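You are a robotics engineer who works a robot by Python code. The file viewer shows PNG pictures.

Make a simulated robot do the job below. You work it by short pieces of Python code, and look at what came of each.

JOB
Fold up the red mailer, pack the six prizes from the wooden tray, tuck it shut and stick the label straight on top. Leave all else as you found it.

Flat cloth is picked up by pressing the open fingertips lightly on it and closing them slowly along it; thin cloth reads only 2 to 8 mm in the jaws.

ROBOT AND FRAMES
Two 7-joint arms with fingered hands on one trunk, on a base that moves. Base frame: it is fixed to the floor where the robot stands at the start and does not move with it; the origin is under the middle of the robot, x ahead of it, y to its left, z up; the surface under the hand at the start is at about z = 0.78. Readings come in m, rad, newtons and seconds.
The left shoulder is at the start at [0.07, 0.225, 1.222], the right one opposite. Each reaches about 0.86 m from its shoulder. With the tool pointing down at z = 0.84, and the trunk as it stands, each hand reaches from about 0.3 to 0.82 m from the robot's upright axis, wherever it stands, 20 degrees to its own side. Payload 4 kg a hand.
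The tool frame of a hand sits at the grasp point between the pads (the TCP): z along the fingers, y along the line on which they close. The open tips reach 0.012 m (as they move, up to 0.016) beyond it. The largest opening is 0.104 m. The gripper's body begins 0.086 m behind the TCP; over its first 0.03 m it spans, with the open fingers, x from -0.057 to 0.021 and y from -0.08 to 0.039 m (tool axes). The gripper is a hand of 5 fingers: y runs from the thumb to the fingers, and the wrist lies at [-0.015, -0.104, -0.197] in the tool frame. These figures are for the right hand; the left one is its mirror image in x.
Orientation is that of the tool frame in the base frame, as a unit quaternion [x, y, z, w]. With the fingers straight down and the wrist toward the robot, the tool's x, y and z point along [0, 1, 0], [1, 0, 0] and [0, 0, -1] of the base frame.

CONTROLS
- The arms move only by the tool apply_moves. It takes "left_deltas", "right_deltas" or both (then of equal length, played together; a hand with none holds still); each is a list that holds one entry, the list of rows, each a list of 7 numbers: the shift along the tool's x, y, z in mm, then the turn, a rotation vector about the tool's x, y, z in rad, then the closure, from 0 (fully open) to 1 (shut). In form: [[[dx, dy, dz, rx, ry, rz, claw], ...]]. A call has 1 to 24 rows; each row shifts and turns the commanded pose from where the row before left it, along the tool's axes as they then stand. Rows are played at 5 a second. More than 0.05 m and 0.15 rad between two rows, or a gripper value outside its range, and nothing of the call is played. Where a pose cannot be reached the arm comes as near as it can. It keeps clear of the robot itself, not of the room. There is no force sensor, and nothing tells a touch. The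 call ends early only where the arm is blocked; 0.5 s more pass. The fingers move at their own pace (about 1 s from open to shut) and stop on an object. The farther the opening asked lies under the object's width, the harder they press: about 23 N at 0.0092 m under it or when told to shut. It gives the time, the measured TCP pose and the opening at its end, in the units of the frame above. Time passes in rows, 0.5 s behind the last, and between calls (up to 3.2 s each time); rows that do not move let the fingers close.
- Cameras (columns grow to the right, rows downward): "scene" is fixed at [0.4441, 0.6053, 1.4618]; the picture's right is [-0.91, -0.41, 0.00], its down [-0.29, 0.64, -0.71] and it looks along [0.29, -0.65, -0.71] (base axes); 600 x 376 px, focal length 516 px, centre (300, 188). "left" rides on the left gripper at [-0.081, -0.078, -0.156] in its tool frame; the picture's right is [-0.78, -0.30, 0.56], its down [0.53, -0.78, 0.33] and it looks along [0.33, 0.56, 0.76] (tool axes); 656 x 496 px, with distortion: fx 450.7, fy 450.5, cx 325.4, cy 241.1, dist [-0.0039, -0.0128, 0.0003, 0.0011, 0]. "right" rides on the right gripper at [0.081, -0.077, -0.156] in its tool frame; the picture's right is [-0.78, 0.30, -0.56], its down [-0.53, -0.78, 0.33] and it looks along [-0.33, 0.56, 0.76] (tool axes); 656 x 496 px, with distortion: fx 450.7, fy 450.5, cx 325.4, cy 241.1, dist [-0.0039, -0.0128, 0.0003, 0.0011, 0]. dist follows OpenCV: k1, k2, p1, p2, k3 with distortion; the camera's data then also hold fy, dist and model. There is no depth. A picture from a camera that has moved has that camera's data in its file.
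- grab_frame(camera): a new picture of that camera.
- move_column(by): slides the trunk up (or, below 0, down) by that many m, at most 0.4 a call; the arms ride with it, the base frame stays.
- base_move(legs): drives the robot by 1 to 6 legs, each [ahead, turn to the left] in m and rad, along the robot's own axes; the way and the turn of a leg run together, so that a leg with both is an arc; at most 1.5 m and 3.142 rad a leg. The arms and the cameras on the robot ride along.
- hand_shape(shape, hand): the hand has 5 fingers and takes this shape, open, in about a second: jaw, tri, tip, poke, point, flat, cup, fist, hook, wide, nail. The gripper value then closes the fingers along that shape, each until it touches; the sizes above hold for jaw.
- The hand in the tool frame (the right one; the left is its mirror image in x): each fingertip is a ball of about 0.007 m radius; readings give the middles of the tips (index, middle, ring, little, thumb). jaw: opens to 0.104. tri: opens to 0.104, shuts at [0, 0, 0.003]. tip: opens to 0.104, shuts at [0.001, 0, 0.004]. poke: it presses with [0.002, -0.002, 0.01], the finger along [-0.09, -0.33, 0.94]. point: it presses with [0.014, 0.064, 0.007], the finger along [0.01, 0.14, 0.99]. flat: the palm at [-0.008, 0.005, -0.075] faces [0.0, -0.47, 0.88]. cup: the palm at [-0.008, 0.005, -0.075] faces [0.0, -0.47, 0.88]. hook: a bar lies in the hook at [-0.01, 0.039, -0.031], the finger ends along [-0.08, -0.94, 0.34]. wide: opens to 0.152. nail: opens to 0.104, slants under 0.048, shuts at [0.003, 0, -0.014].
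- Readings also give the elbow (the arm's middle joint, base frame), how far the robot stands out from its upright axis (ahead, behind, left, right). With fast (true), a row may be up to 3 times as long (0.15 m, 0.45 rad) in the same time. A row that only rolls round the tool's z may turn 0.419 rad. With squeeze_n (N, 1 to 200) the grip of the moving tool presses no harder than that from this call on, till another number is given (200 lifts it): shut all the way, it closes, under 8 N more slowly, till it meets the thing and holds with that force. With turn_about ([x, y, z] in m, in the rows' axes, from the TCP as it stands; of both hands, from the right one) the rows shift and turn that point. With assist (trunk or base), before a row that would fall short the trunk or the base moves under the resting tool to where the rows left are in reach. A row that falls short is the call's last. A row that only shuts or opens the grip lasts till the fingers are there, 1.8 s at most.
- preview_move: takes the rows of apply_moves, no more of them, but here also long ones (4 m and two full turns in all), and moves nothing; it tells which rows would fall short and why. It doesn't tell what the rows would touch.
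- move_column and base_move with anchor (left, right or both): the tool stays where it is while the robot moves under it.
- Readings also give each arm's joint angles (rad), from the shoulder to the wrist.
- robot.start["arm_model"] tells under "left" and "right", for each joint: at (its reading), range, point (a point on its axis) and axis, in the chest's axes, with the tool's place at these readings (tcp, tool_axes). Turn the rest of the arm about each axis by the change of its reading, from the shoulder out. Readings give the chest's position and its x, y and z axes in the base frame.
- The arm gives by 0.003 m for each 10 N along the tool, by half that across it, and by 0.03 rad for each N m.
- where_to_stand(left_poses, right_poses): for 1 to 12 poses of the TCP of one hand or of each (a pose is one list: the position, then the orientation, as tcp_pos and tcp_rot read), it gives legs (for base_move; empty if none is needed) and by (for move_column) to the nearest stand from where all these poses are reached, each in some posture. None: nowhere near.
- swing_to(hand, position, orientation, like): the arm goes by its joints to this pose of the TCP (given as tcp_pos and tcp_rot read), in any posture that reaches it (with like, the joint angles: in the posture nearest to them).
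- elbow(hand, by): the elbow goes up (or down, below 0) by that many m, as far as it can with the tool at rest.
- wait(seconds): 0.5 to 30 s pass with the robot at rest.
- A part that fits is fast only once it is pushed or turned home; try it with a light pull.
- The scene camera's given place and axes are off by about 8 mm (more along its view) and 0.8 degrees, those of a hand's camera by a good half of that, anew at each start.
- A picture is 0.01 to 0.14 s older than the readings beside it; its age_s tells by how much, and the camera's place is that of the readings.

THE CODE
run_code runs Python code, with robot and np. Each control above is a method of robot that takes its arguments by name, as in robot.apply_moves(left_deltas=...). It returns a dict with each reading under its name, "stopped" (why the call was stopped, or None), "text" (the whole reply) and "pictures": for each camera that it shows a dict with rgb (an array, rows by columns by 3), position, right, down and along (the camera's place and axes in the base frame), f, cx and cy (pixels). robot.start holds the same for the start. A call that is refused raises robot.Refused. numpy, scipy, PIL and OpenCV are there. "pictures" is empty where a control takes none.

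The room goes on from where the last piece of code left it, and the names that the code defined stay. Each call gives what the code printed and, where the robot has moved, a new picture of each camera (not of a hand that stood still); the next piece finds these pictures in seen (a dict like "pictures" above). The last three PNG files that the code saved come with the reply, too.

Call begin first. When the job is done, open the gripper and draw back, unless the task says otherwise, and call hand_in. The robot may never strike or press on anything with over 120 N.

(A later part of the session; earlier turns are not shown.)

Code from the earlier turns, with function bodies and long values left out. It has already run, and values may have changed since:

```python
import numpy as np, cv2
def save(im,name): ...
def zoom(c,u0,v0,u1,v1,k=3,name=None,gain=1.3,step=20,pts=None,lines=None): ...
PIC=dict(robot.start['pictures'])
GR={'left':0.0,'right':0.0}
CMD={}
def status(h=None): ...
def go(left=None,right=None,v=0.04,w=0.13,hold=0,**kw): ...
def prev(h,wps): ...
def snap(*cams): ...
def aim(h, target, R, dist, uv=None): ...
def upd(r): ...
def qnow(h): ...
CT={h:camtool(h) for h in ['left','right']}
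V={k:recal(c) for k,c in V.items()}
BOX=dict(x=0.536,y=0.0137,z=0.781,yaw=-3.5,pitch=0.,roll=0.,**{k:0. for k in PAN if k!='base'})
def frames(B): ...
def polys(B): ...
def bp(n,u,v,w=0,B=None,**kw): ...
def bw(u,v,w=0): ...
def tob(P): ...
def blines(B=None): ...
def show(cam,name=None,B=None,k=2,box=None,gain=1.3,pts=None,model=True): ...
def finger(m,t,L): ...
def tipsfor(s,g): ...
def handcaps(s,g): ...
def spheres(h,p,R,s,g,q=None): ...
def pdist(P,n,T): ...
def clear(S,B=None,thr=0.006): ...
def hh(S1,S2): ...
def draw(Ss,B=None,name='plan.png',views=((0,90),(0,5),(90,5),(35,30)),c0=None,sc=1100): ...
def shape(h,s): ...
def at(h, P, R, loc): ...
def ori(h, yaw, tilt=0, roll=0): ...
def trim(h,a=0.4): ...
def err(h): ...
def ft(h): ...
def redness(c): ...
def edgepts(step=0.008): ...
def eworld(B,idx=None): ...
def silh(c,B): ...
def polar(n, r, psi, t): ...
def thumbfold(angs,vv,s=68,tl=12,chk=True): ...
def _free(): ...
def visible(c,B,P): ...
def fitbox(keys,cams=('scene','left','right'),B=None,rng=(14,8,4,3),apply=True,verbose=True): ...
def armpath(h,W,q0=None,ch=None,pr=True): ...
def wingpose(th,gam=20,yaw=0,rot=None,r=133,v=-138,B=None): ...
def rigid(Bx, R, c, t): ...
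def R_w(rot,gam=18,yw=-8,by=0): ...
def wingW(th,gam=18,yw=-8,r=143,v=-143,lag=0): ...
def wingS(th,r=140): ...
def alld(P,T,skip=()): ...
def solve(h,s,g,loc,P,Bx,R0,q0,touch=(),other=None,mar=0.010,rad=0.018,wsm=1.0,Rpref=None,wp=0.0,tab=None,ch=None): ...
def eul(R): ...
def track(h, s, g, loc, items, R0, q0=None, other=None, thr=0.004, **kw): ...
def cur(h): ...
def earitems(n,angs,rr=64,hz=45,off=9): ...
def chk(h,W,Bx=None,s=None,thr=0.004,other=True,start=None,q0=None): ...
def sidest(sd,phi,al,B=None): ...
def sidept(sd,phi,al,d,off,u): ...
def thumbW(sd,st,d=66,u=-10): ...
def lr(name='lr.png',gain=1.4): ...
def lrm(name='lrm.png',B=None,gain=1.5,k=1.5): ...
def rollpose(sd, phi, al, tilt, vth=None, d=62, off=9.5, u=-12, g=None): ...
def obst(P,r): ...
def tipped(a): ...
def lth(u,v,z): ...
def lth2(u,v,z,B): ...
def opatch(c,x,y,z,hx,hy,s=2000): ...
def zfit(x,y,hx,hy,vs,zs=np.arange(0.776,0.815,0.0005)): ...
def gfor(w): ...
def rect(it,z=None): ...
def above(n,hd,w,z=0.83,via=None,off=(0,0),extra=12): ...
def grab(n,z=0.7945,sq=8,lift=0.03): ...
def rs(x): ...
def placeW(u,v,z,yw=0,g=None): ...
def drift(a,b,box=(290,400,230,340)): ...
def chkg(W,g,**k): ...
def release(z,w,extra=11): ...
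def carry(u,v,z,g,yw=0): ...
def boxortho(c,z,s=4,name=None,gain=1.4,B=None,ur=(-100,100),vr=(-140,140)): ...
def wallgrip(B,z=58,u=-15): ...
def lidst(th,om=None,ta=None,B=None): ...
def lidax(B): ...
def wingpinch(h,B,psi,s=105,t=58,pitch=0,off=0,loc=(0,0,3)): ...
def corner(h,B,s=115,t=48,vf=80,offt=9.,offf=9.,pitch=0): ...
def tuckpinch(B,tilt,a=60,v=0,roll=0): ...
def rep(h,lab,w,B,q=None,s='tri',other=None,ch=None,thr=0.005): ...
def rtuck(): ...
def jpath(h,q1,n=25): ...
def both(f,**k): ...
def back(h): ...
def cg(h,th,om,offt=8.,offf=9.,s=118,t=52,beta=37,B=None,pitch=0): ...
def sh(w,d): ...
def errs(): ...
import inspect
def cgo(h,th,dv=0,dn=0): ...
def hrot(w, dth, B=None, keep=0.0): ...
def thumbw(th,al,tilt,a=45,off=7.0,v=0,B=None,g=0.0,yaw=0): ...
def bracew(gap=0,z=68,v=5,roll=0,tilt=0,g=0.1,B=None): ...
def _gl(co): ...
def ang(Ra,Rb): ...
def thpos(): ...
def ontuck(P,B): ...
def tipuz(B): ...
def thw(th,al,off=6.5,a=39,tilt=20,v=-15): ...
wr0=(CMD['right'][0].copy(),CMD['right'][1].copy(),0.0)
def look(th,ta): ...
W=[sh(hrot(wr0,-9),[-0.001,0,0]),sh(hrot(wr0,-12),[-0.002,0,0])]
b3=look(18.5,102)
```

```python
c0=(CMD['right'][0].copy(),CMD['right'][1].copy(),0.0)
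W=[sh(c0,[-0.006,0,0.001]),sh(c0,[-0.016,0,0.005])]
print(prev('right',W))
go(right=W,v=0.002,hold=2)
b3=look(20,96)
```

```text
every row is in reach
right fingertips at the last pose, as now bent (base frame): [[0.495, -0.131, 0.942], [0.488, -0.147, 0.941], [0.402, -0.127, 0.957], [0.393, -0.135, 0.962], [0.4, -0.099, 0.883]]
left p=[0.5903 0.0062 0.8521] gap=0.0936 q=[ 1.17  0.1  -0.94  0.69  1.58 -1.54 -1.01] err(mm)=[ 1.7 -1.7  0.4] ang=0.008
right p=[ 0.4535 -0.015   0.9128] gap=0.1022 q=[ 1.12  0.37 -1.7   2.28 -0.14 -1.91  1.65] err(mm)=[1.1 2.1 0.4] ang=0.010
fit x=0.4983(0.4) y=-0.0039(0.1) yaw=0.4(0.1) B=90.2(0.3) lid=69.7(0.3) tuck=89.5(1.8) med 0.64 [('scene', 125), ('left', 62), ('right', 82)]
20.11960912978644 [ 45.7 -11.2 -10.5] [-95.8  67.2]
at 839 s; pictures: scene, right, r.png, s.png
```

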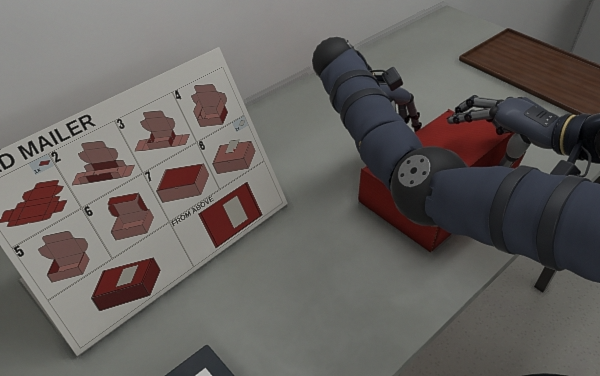

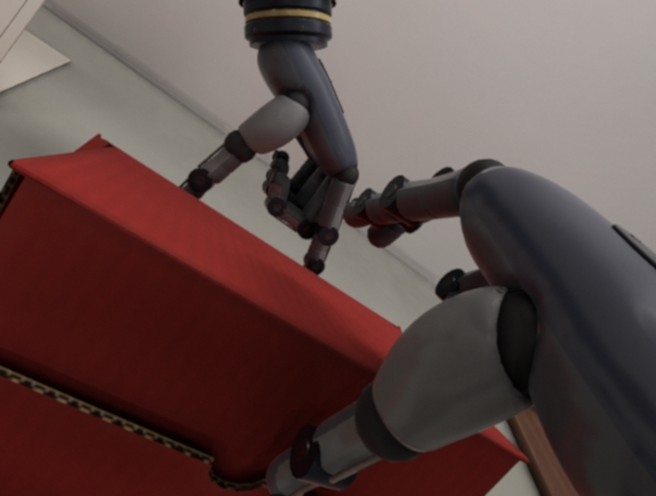

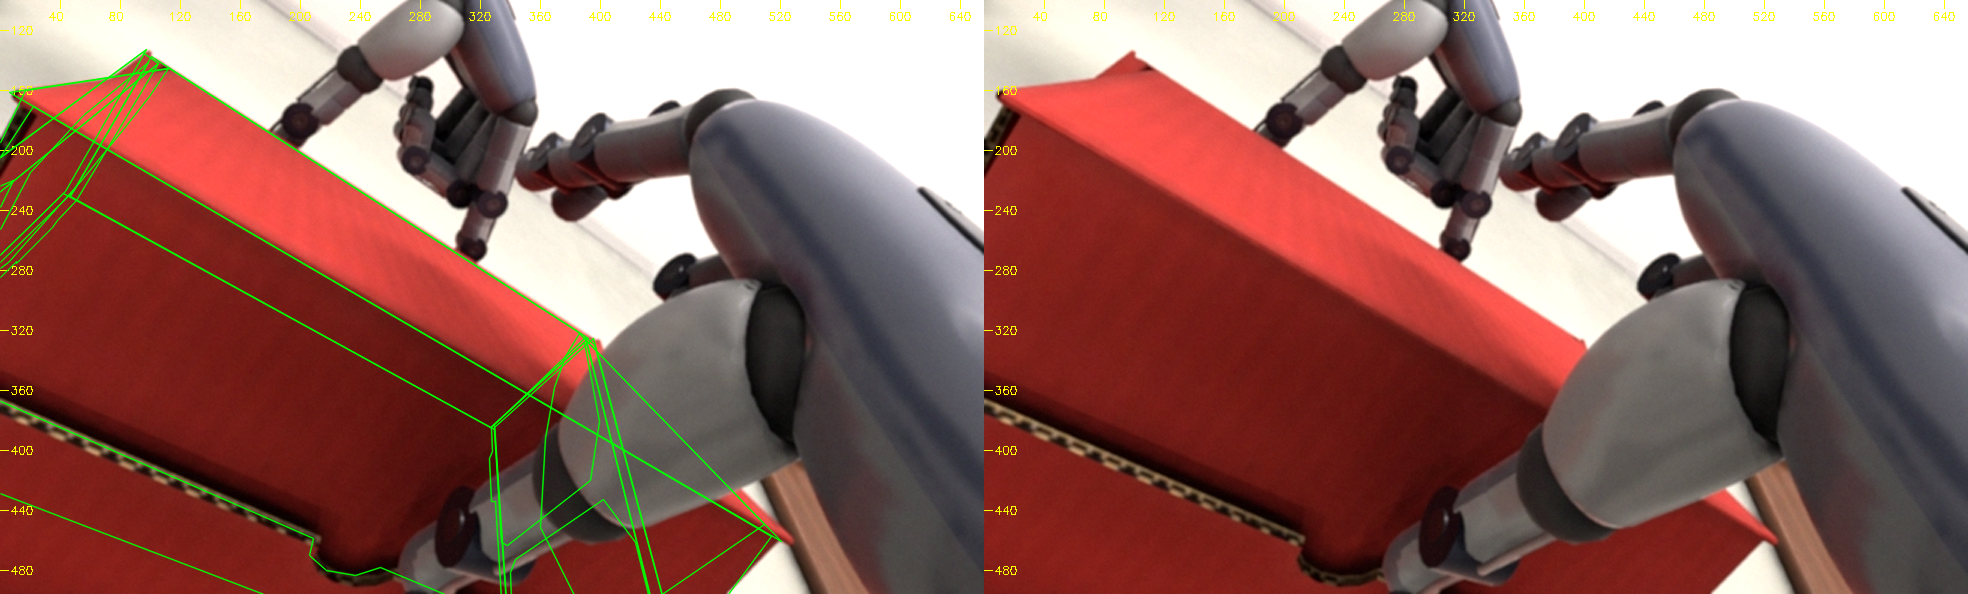

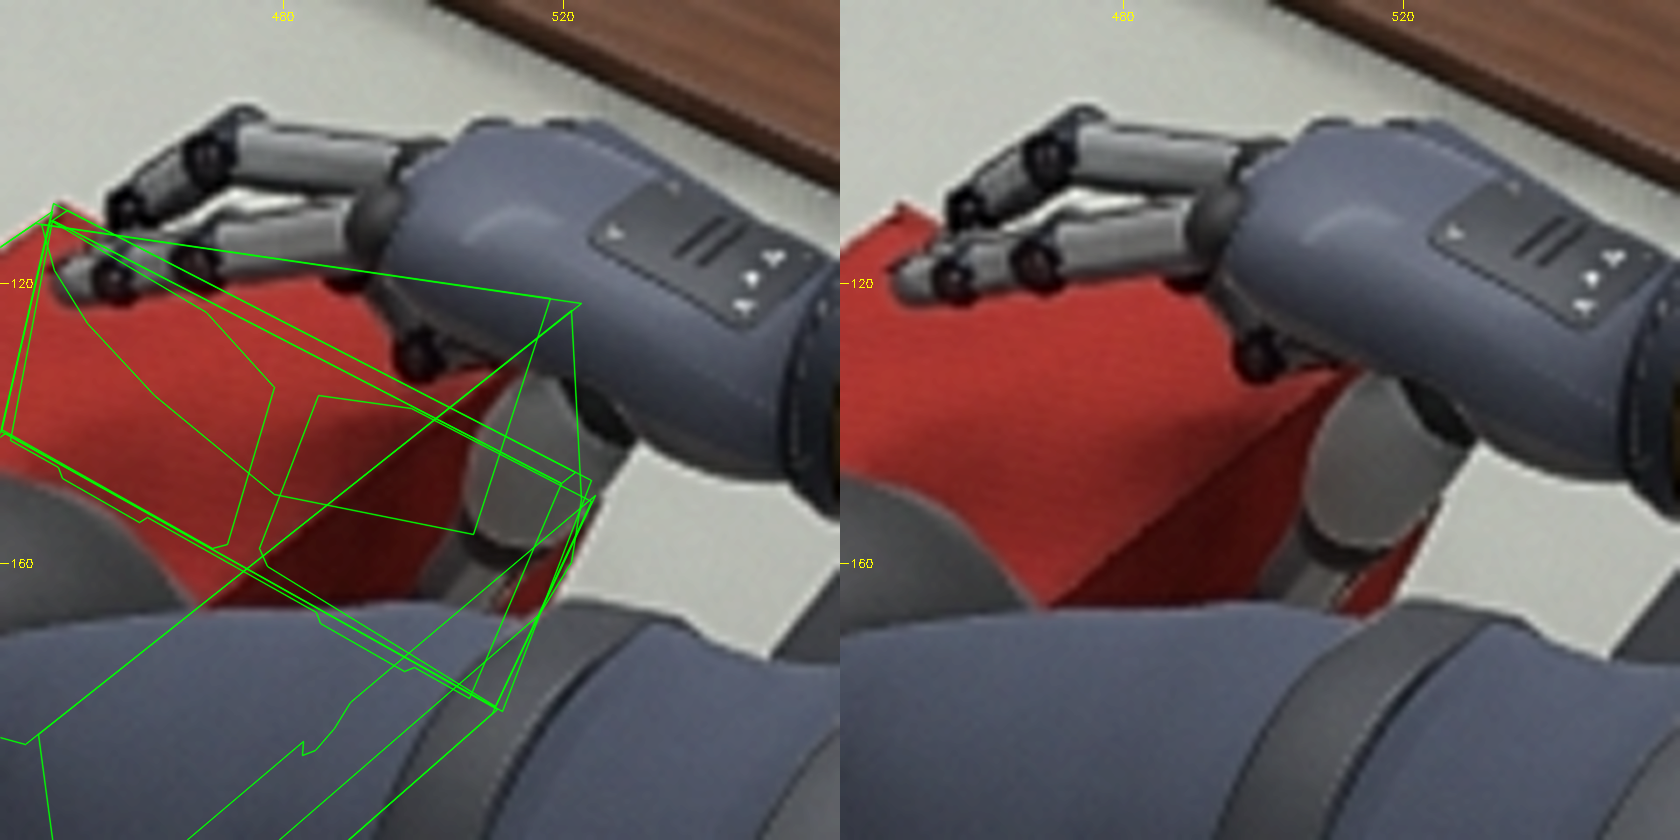

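```python
BOX.update(x=0.4983,y=-0.0033,yaw=0.3,B=90.0,tuck=97); BOX['lid']=70.
def pressw(th,s=143,v=0,off=8.5,yaw=20,tilt=5,h='right',g=0.9):
    Bx=lidst(th)
    P=bp('lid',164+s,v,-off,B=Bx)
    R_=ori(h,yaw,tilt)
    return (at(h,P,R_,[0,0,4]),R_,g)
c0=(CMD['right'][0].copy(),CMD['right'][1].copy(),0.0)
t0=thpos()
R1=ori('right',5,12)
w1=(at('right',t0+np.array([-0.004,0,0.03]),R1,[0,-59.7,0.5]),R1,0.0)
R2=ori('right',20,5)
w2=(at('right',t0+np.array([0.0,-0.01,0.075]),R2,[0,-59.7,0.5]),R2,0.0)
w3=sh(pressw(20),[0,0,0.035])
WR=[w1,w2,w3]
print(prev('right',WR)); chk('right',WR,BOX,'tri',thr=0.008)
cl=(CMD['left'][0].copy(),CMD['left'][1].copy(),GR['left'])
WL=[sh(cl,[0.008,0,0.0]),sh(cl,[0.008,0.0,0.06]),(np.array([0.54,0.15,0.98]),ori('left',-80,10),0.1),(np.array([0.46,0.30,0.99]),ori('left',-50,10),0.1)]
print(prev('left',WL)); chk('left',WL,BOX,'tip',thr=0.008)
```

```text
every row is in reach
right fingertips at the last pose, as now bent (base frame): [[0.506, -0.1, 0.962], [0.504, -0.117, 0.961], [0.433, -0.129, 1.014], [0.43, -0.14, 1.021], [0.387, -0.1, 0.953]]
chk right margin 0.15 ikerr 0.000 {}
every row is in reach
left fingertips at the last pose, as now bent (base frame): [[0.593, 0.116, 0.994], [0.583, 0.181, 1.034], [0.597, 0.191, 1.042], [0.607, 0.196, 1.048], [0.563, 0.218, 0.976]]
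chk left margin 0.39 ikerr 0.000 {'B': (7, 'th', '1/22'), 'lid': (8, 'f0', '2/22')}
at 839 s; pictures: scene
```

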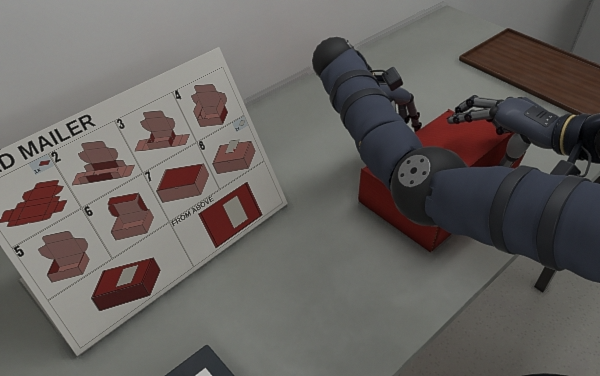

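```python
go(left=WL[:2],v=0.012)
go(left=WL[2:],v=0.035)
go(right=WR,v=0.015,hold=2)
status()
snap('scene','left','right')
b3=fitbox(['x','y','yaw','B','lid','F'],B=BOX,apply=False); print(180-b3['B']-b3['lid'])
lrm(B=b3)
save(zoom(PIC['scene'],340,60,580,280,4,None,gain=1.3,step=40),'s.png')
```

```text
left p=[0.46   0.2989 0.9888] gap=0.0945 q=[ 0.37  1.48 -0.3   2.06  1.85 -0.9  -0.45] err(mm)=[-0.  -1.1 -1.2] ang=0.008
right p=[ 0.4504 -0.0038  0.9611] gap=0.0340 q=[ 1.24  0.46 -1.3   2.22  0.7  -1.62  1.23] err(mm)=[ 1.9 -0.1  2.2] ang=0.004
fit x=0.4982(0.1) y=-0.0025(0.1) yaw=0.2(0.1) B=90.4(0.2) lid=66.4(0.3) F=87.7(0.2) med 0.59 [('scene', 277), ('left', 173), ('right', 134)]
23.189412080228138
at 847 s; pictures: scene, right, left, lrm.png, s.png
```

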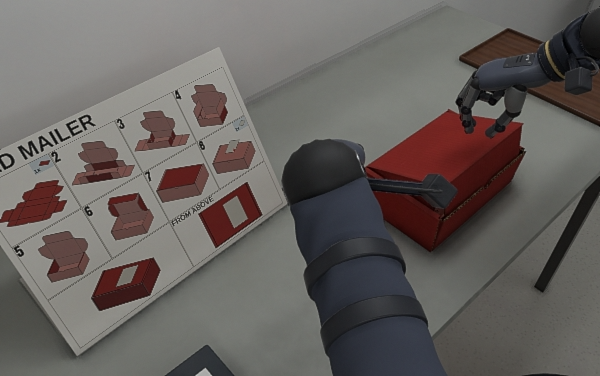

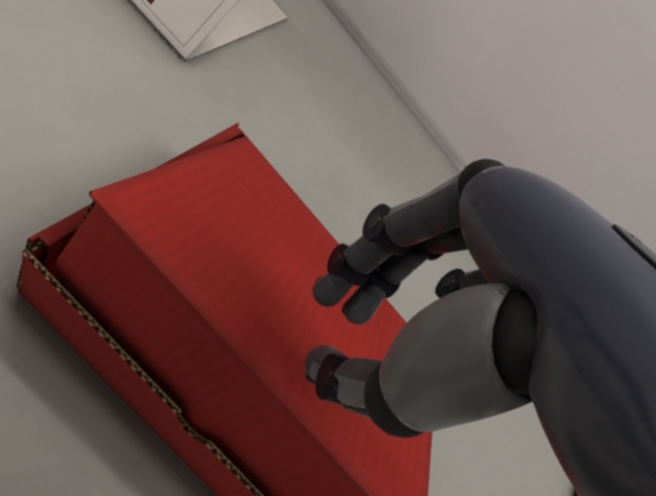

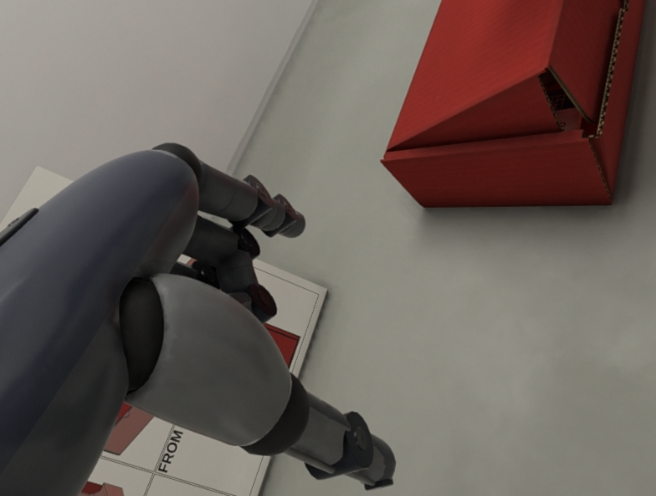

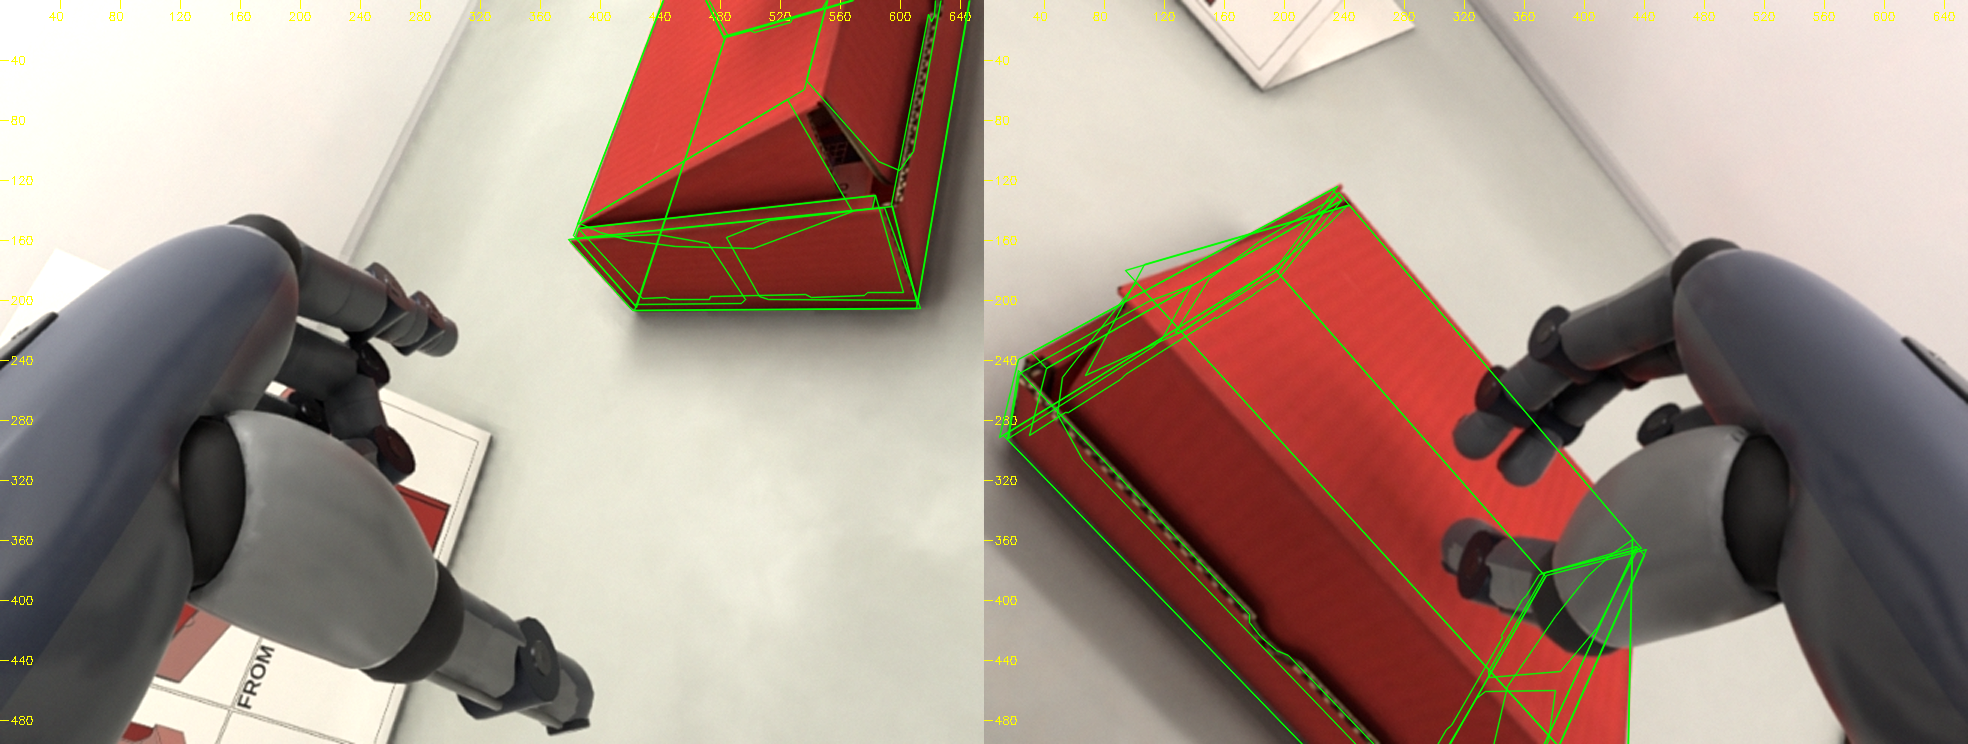

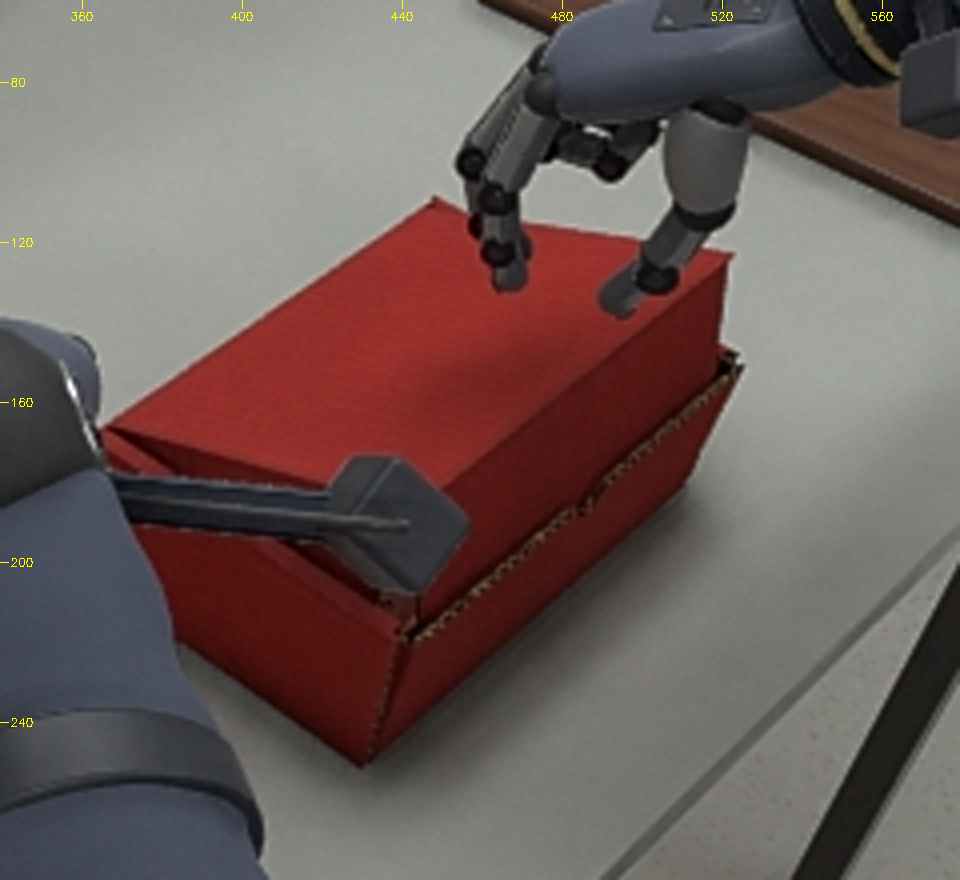

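```python
W=[pressw(t_,s=140) for t_ in (21,17,13,9,5)]
print(prev('right',W))
go(right=W,v=0.005,hold=1)
status()
snap('scene','left','right')
b3=fitbox(['x','y','yaw','B','lid','F'],B=lidst(5,ta=90),apply=False); print(180-b3['B']-b3['lid'])
lr()
save(zoom(PIC['scene'],340,60,580,280,4,None,gain=1.3,step=40),'s.png')
```

```text
every row is in reach
right fingertips at the last pose, as now bent (base frame): [[0.453, -0.093, 0.886], [0.454, -0.111, 0.886], [0.426, -0.126, 0.943], [0.424, -0.137, 0.95], [0.423, -0.1, 0.884]]
left p=[0.46   0.2989 0.9887] gap=0.0945 q=[ 0.37  1.48 -0.3   2.06  1.85 -0.9  -0.45] err(mm)=[ 0.  -1.1 -1.3] ang=0.008
right p=[ 0.4433 -0.0022  0.8892] gap=0.0108 q=[ 1.11  0.48 -1.42  2.2   0.5  -1.52  1.26] err(mm)=[2.  1.5 1.5] ang=0.004
fit x=0.4983(0.1) y=-0.0032(0.1) yaw=0.4(0.1) B=90.8(0.1) lid=80.5(0.4) F=86.9(0.1) med 0.53 [('scene', 254), ('left', 150), ('right', 146)]
8.716456303228412
at 850 s; pictures: scene, right, lr.png, s.png
```

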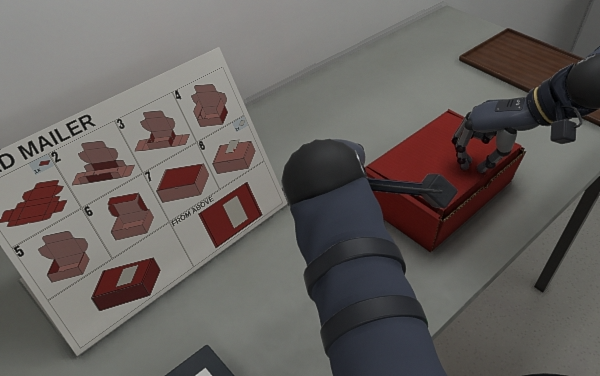

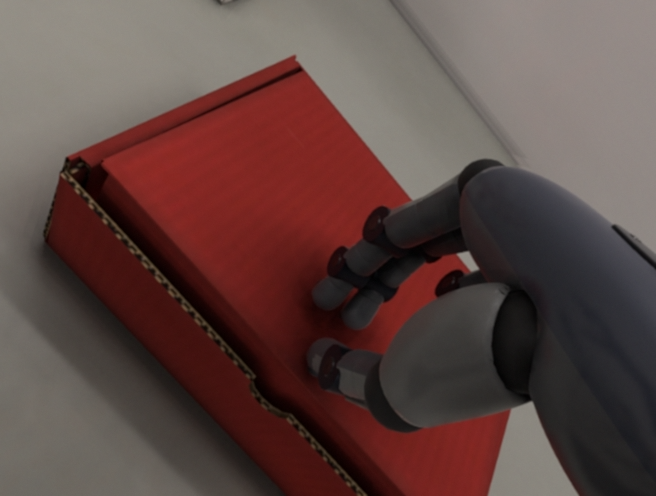

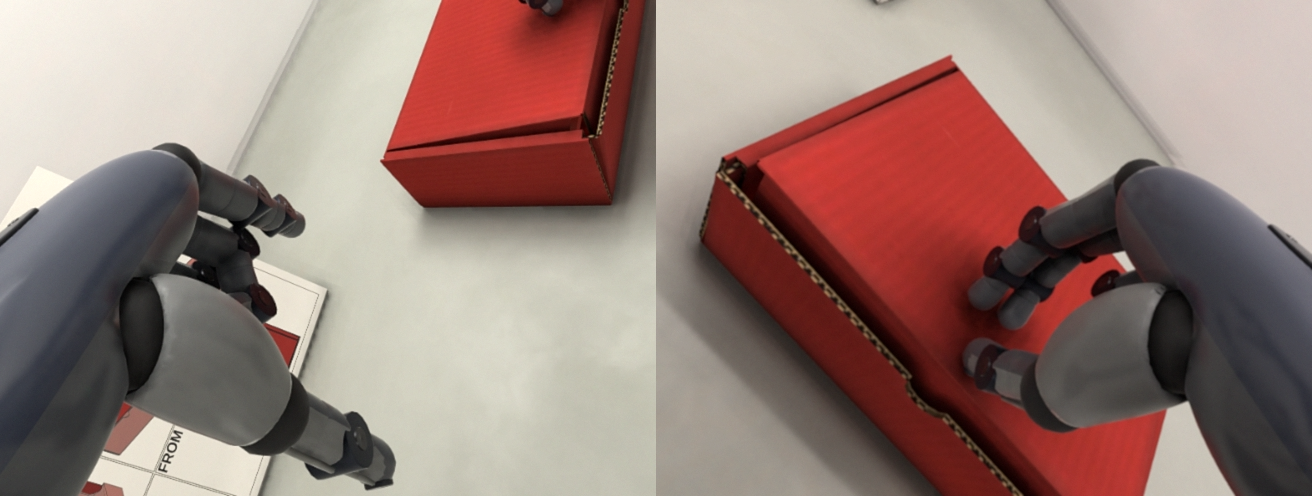

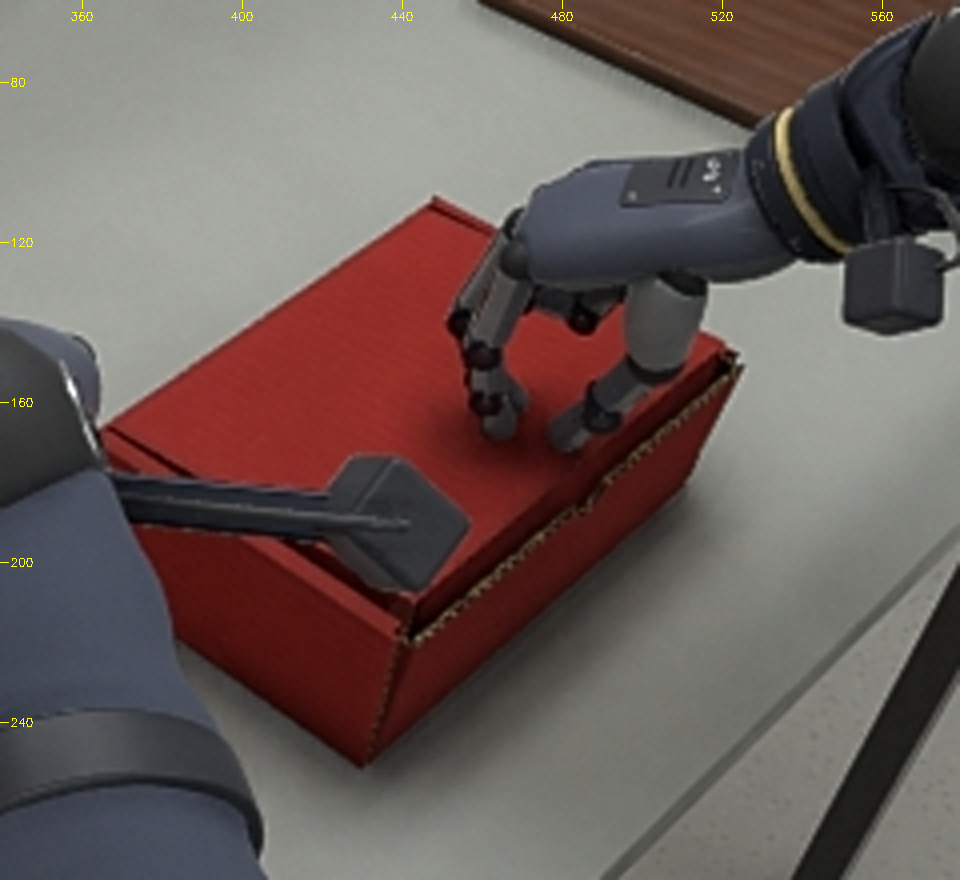

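```python
W=[pressw(t_,s=139) for t_ in (2,0)]
go(right=W,v=0.003,hold=1)
status('right'); print(ft('right'))
W=[pressw(t_,s=139) for t_ in (-1.5,)]
go(right=W,v=0.002,hold=2)
status('right'); print(ft('right'))
snap('scene','left','right')
lr()
save(np.hstack([zoom(PIC['left'],370,0,656,230,3,None,gain=1.8,step=40),zoom(PIC['left'],370,0,656,230,3,None,gain=1.8,step=40,lines=blines(lidst(0,ta=88)))]),'l.png')
save(zoom(PIC['scene'],340,60,580,280,4,None,gain=1.3,step=40),'s.png')
```

```text
right p=[ 0.442  -0.0025  0.8762] gap=0.0119 q=[ 1.09  0.49 -1.44  2.19  0.47 -1.5   1.26] err(mm)=[1.  1.3 0.7] ang=0.004
[[  7.3  11.8   4. ]
 [ -9.3  11.7   3. ]
 [-25.1  -6.1 -56.1]
 [-35.5  -7.8 -62.7]
 [  0.6 -14.3   2.8]]
right p=[ 0.4418 -0.0013  0.8734] gap=0.0087 q=[ 1.09  0.49 -1.44  2.19  0.46 -1.5   1.26] err(mm)=[1.  2.4 1.6] ang=0.004
[[  7.3  11.8   4. ]
 [ -9.3  11.7   3. ]
 [-25.1  -6.1 -56.1]
 [-35.5  -7.8 -62.7]
 [ -0.5 -13.4   2.9]]
at 852 s; pictures: scene, right, lr.png, l.png, s.png
```

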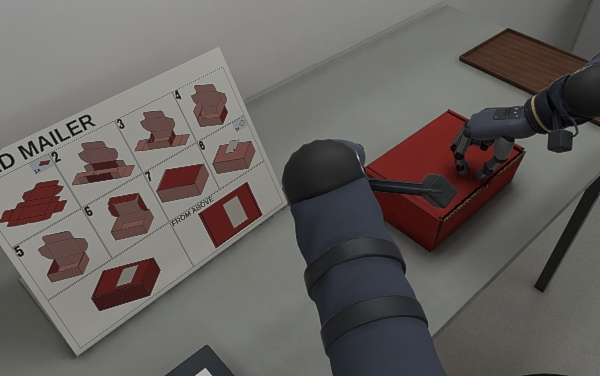

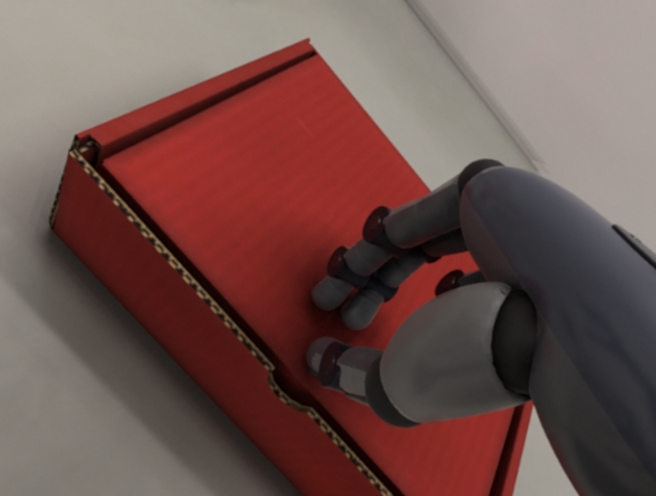

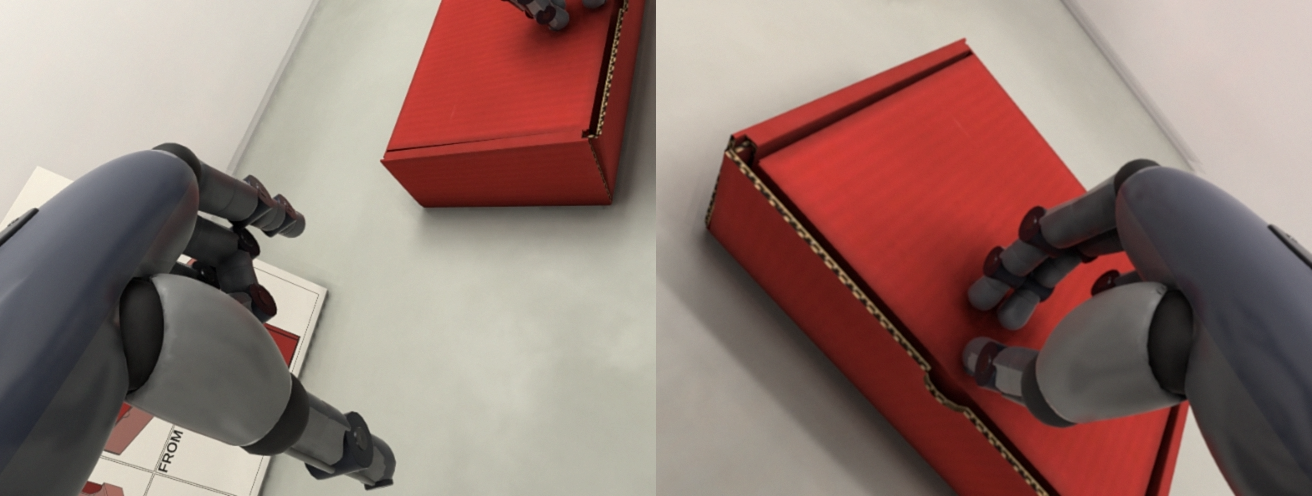

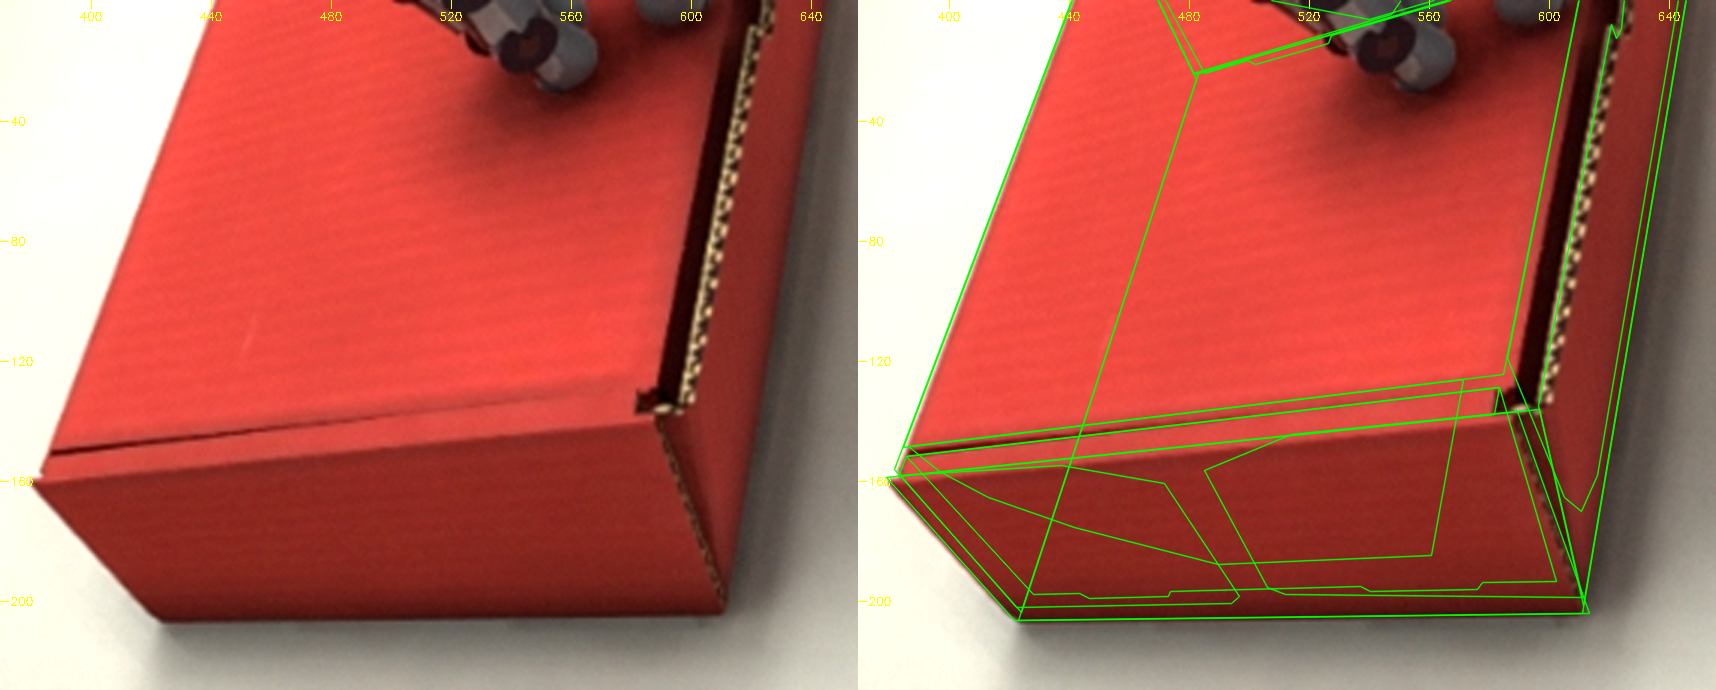

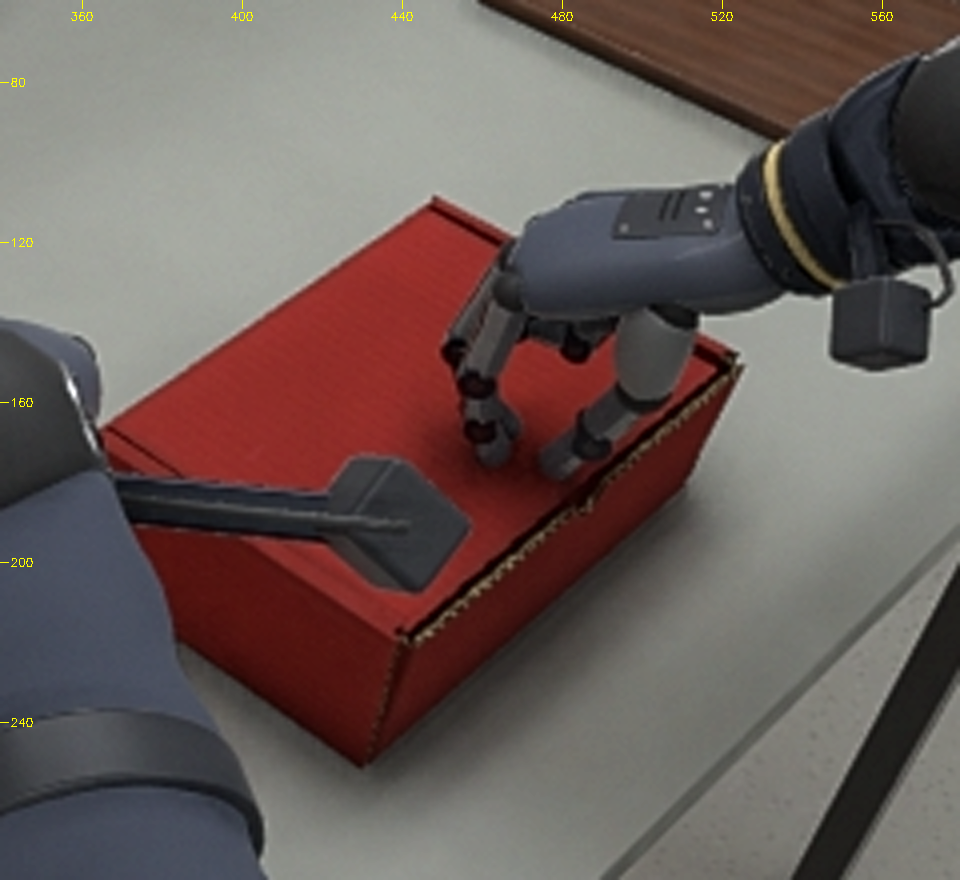

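```python
c0=(CMD['right'][0].copy(),CMD['right'][1].copy(),0.9)
go(right=[sh(c0,[0,0,0.012])],v=0.003)
go(right=[sh(c0,[0,0,0.05])],v=0.015,hold=1)
upd(robot.wait(seconds=5))
snap('scene','left','right')
lr()
save(np.hstack([zoom(PIC['left'],370,0,656,230,3,None,gain=1.8,step=40),zoom(PIC['left'],370,0,656,230,3,None,gain=1.8,step=40,lines=blines(lidst(0,ta=88)))]),'l.png')
save(zoom(PIC['scene'],340,60,580,280,4,None,gain=1.3,step=40),'s.png')
```

```text
at 860 s; pictures: scene, right, lr.png, l.png, s.png
```

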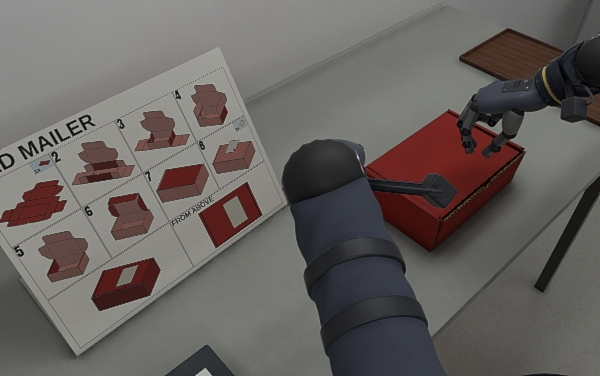

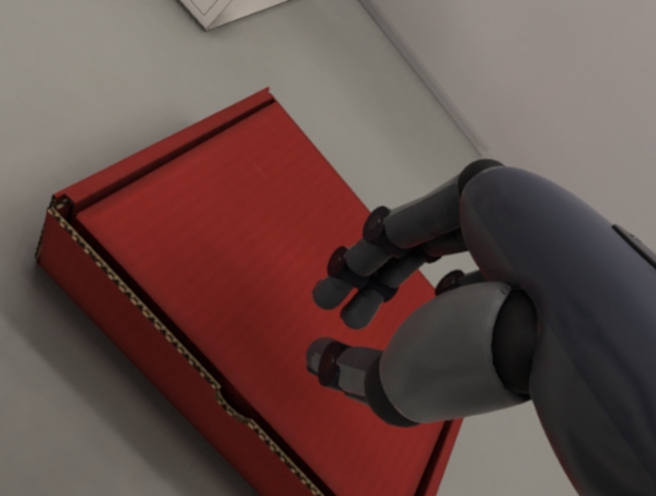

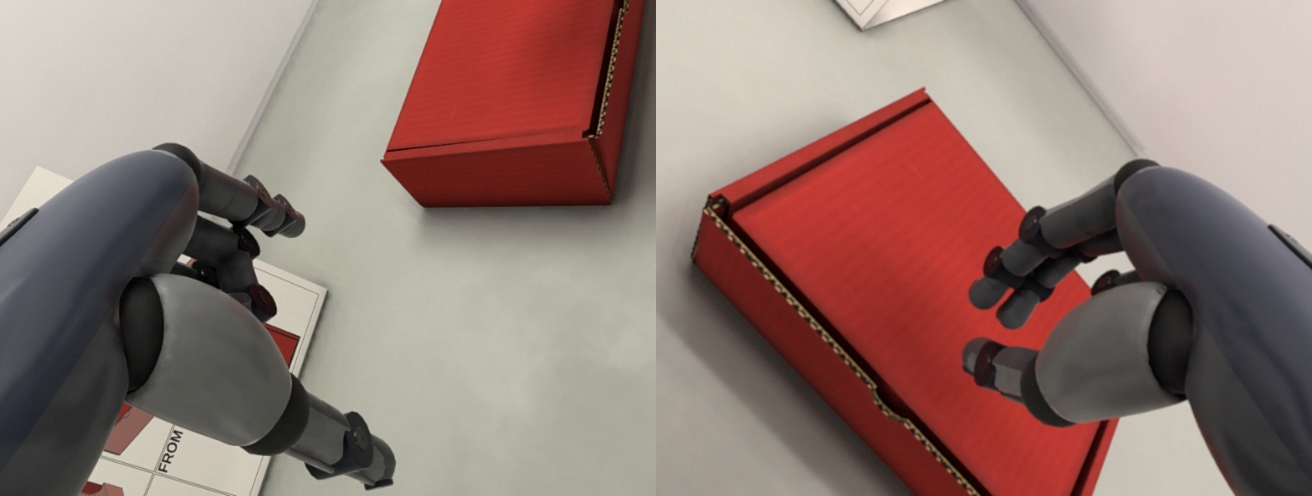

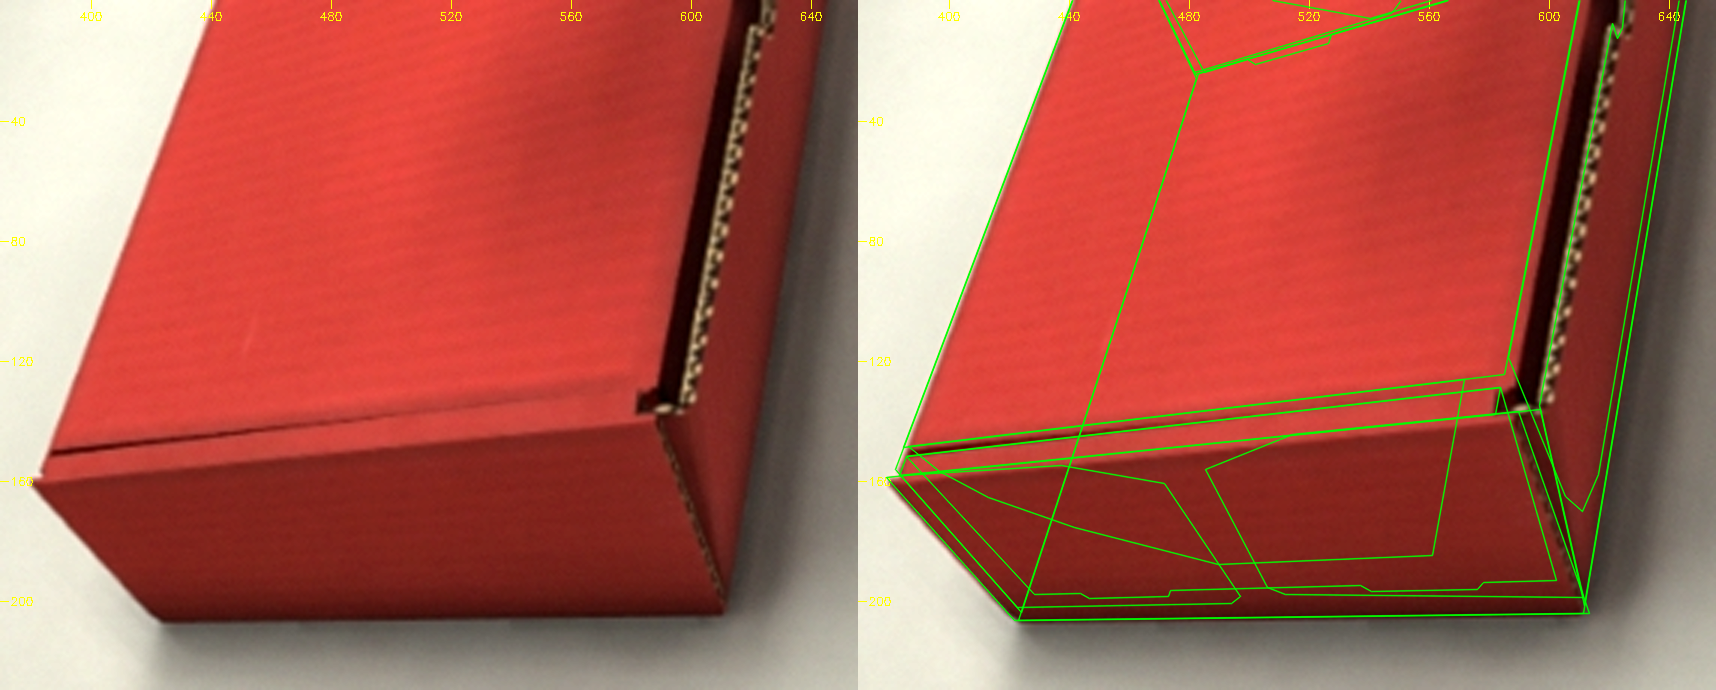

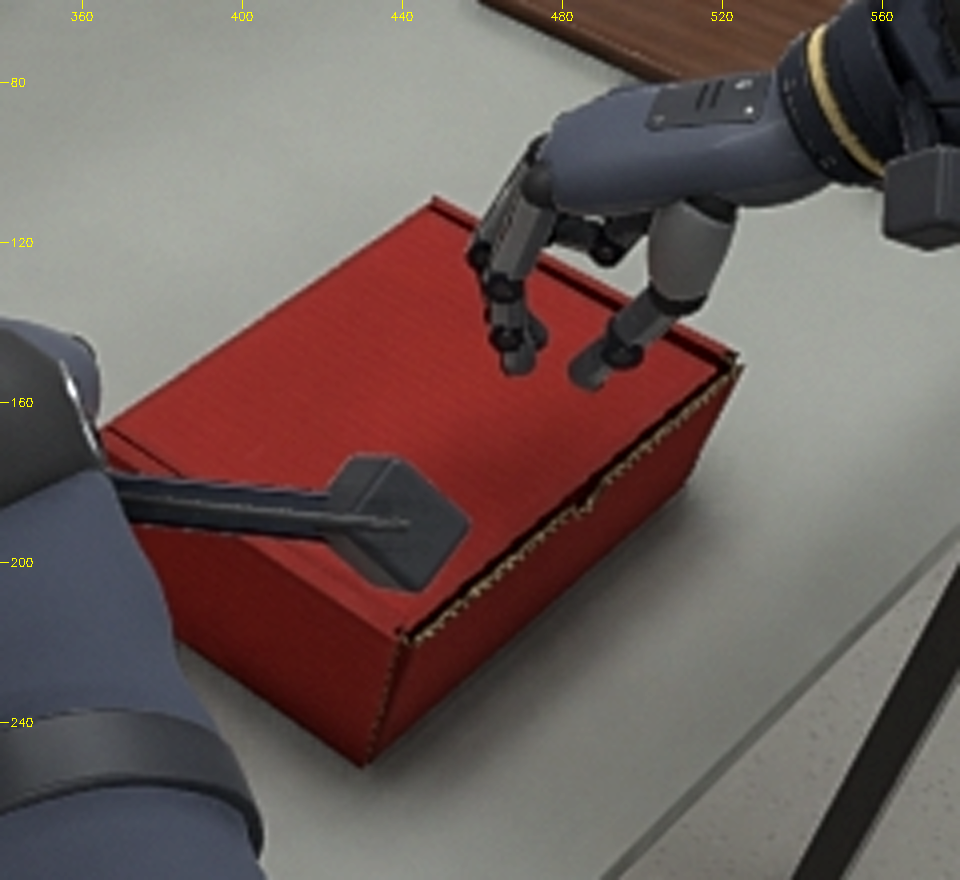

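```python
BOX.update(x=0.4983,y=-0.003,yaw=0.3,B=90.3,F=86.9,tuck=87,wL=90,wR=90); BOX['lid']=90.3
print(list(V.keys()))
save(np.clip(np.hstack([V['a_l']['rgb'],V['c_l']['rgb']])*1.4,0,255).astype(np.uint8),'a.png')
save(zoom(PIC['scene'],70,120,290,330,5,None,gain=1.3,step=400),'s.png')
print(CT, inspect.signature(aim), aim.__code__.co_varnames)
```

```text
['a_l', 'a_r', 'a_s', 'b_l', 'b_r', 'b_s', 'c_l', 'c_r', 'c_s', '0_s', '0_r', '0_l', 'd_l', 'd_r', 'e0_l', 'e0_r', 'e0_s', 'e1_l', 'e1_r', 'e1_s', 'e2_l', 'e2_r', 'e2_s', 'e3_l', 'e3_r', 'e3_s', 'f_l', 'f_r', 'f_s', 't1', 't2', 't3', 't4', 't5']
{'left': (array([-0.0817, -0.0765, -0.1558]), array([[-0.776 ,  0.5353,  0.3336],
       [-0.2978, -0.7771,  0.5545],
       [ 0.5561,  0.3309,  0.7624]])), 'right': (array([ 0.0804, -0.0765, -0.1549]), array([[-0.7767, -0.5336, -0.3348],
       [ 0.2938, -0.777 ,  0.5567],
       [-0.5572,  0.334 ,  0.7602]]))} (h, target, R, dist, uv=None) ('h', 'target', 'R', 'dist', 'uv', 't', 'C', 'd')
at 860 s; pictures: a.png, s.png
```

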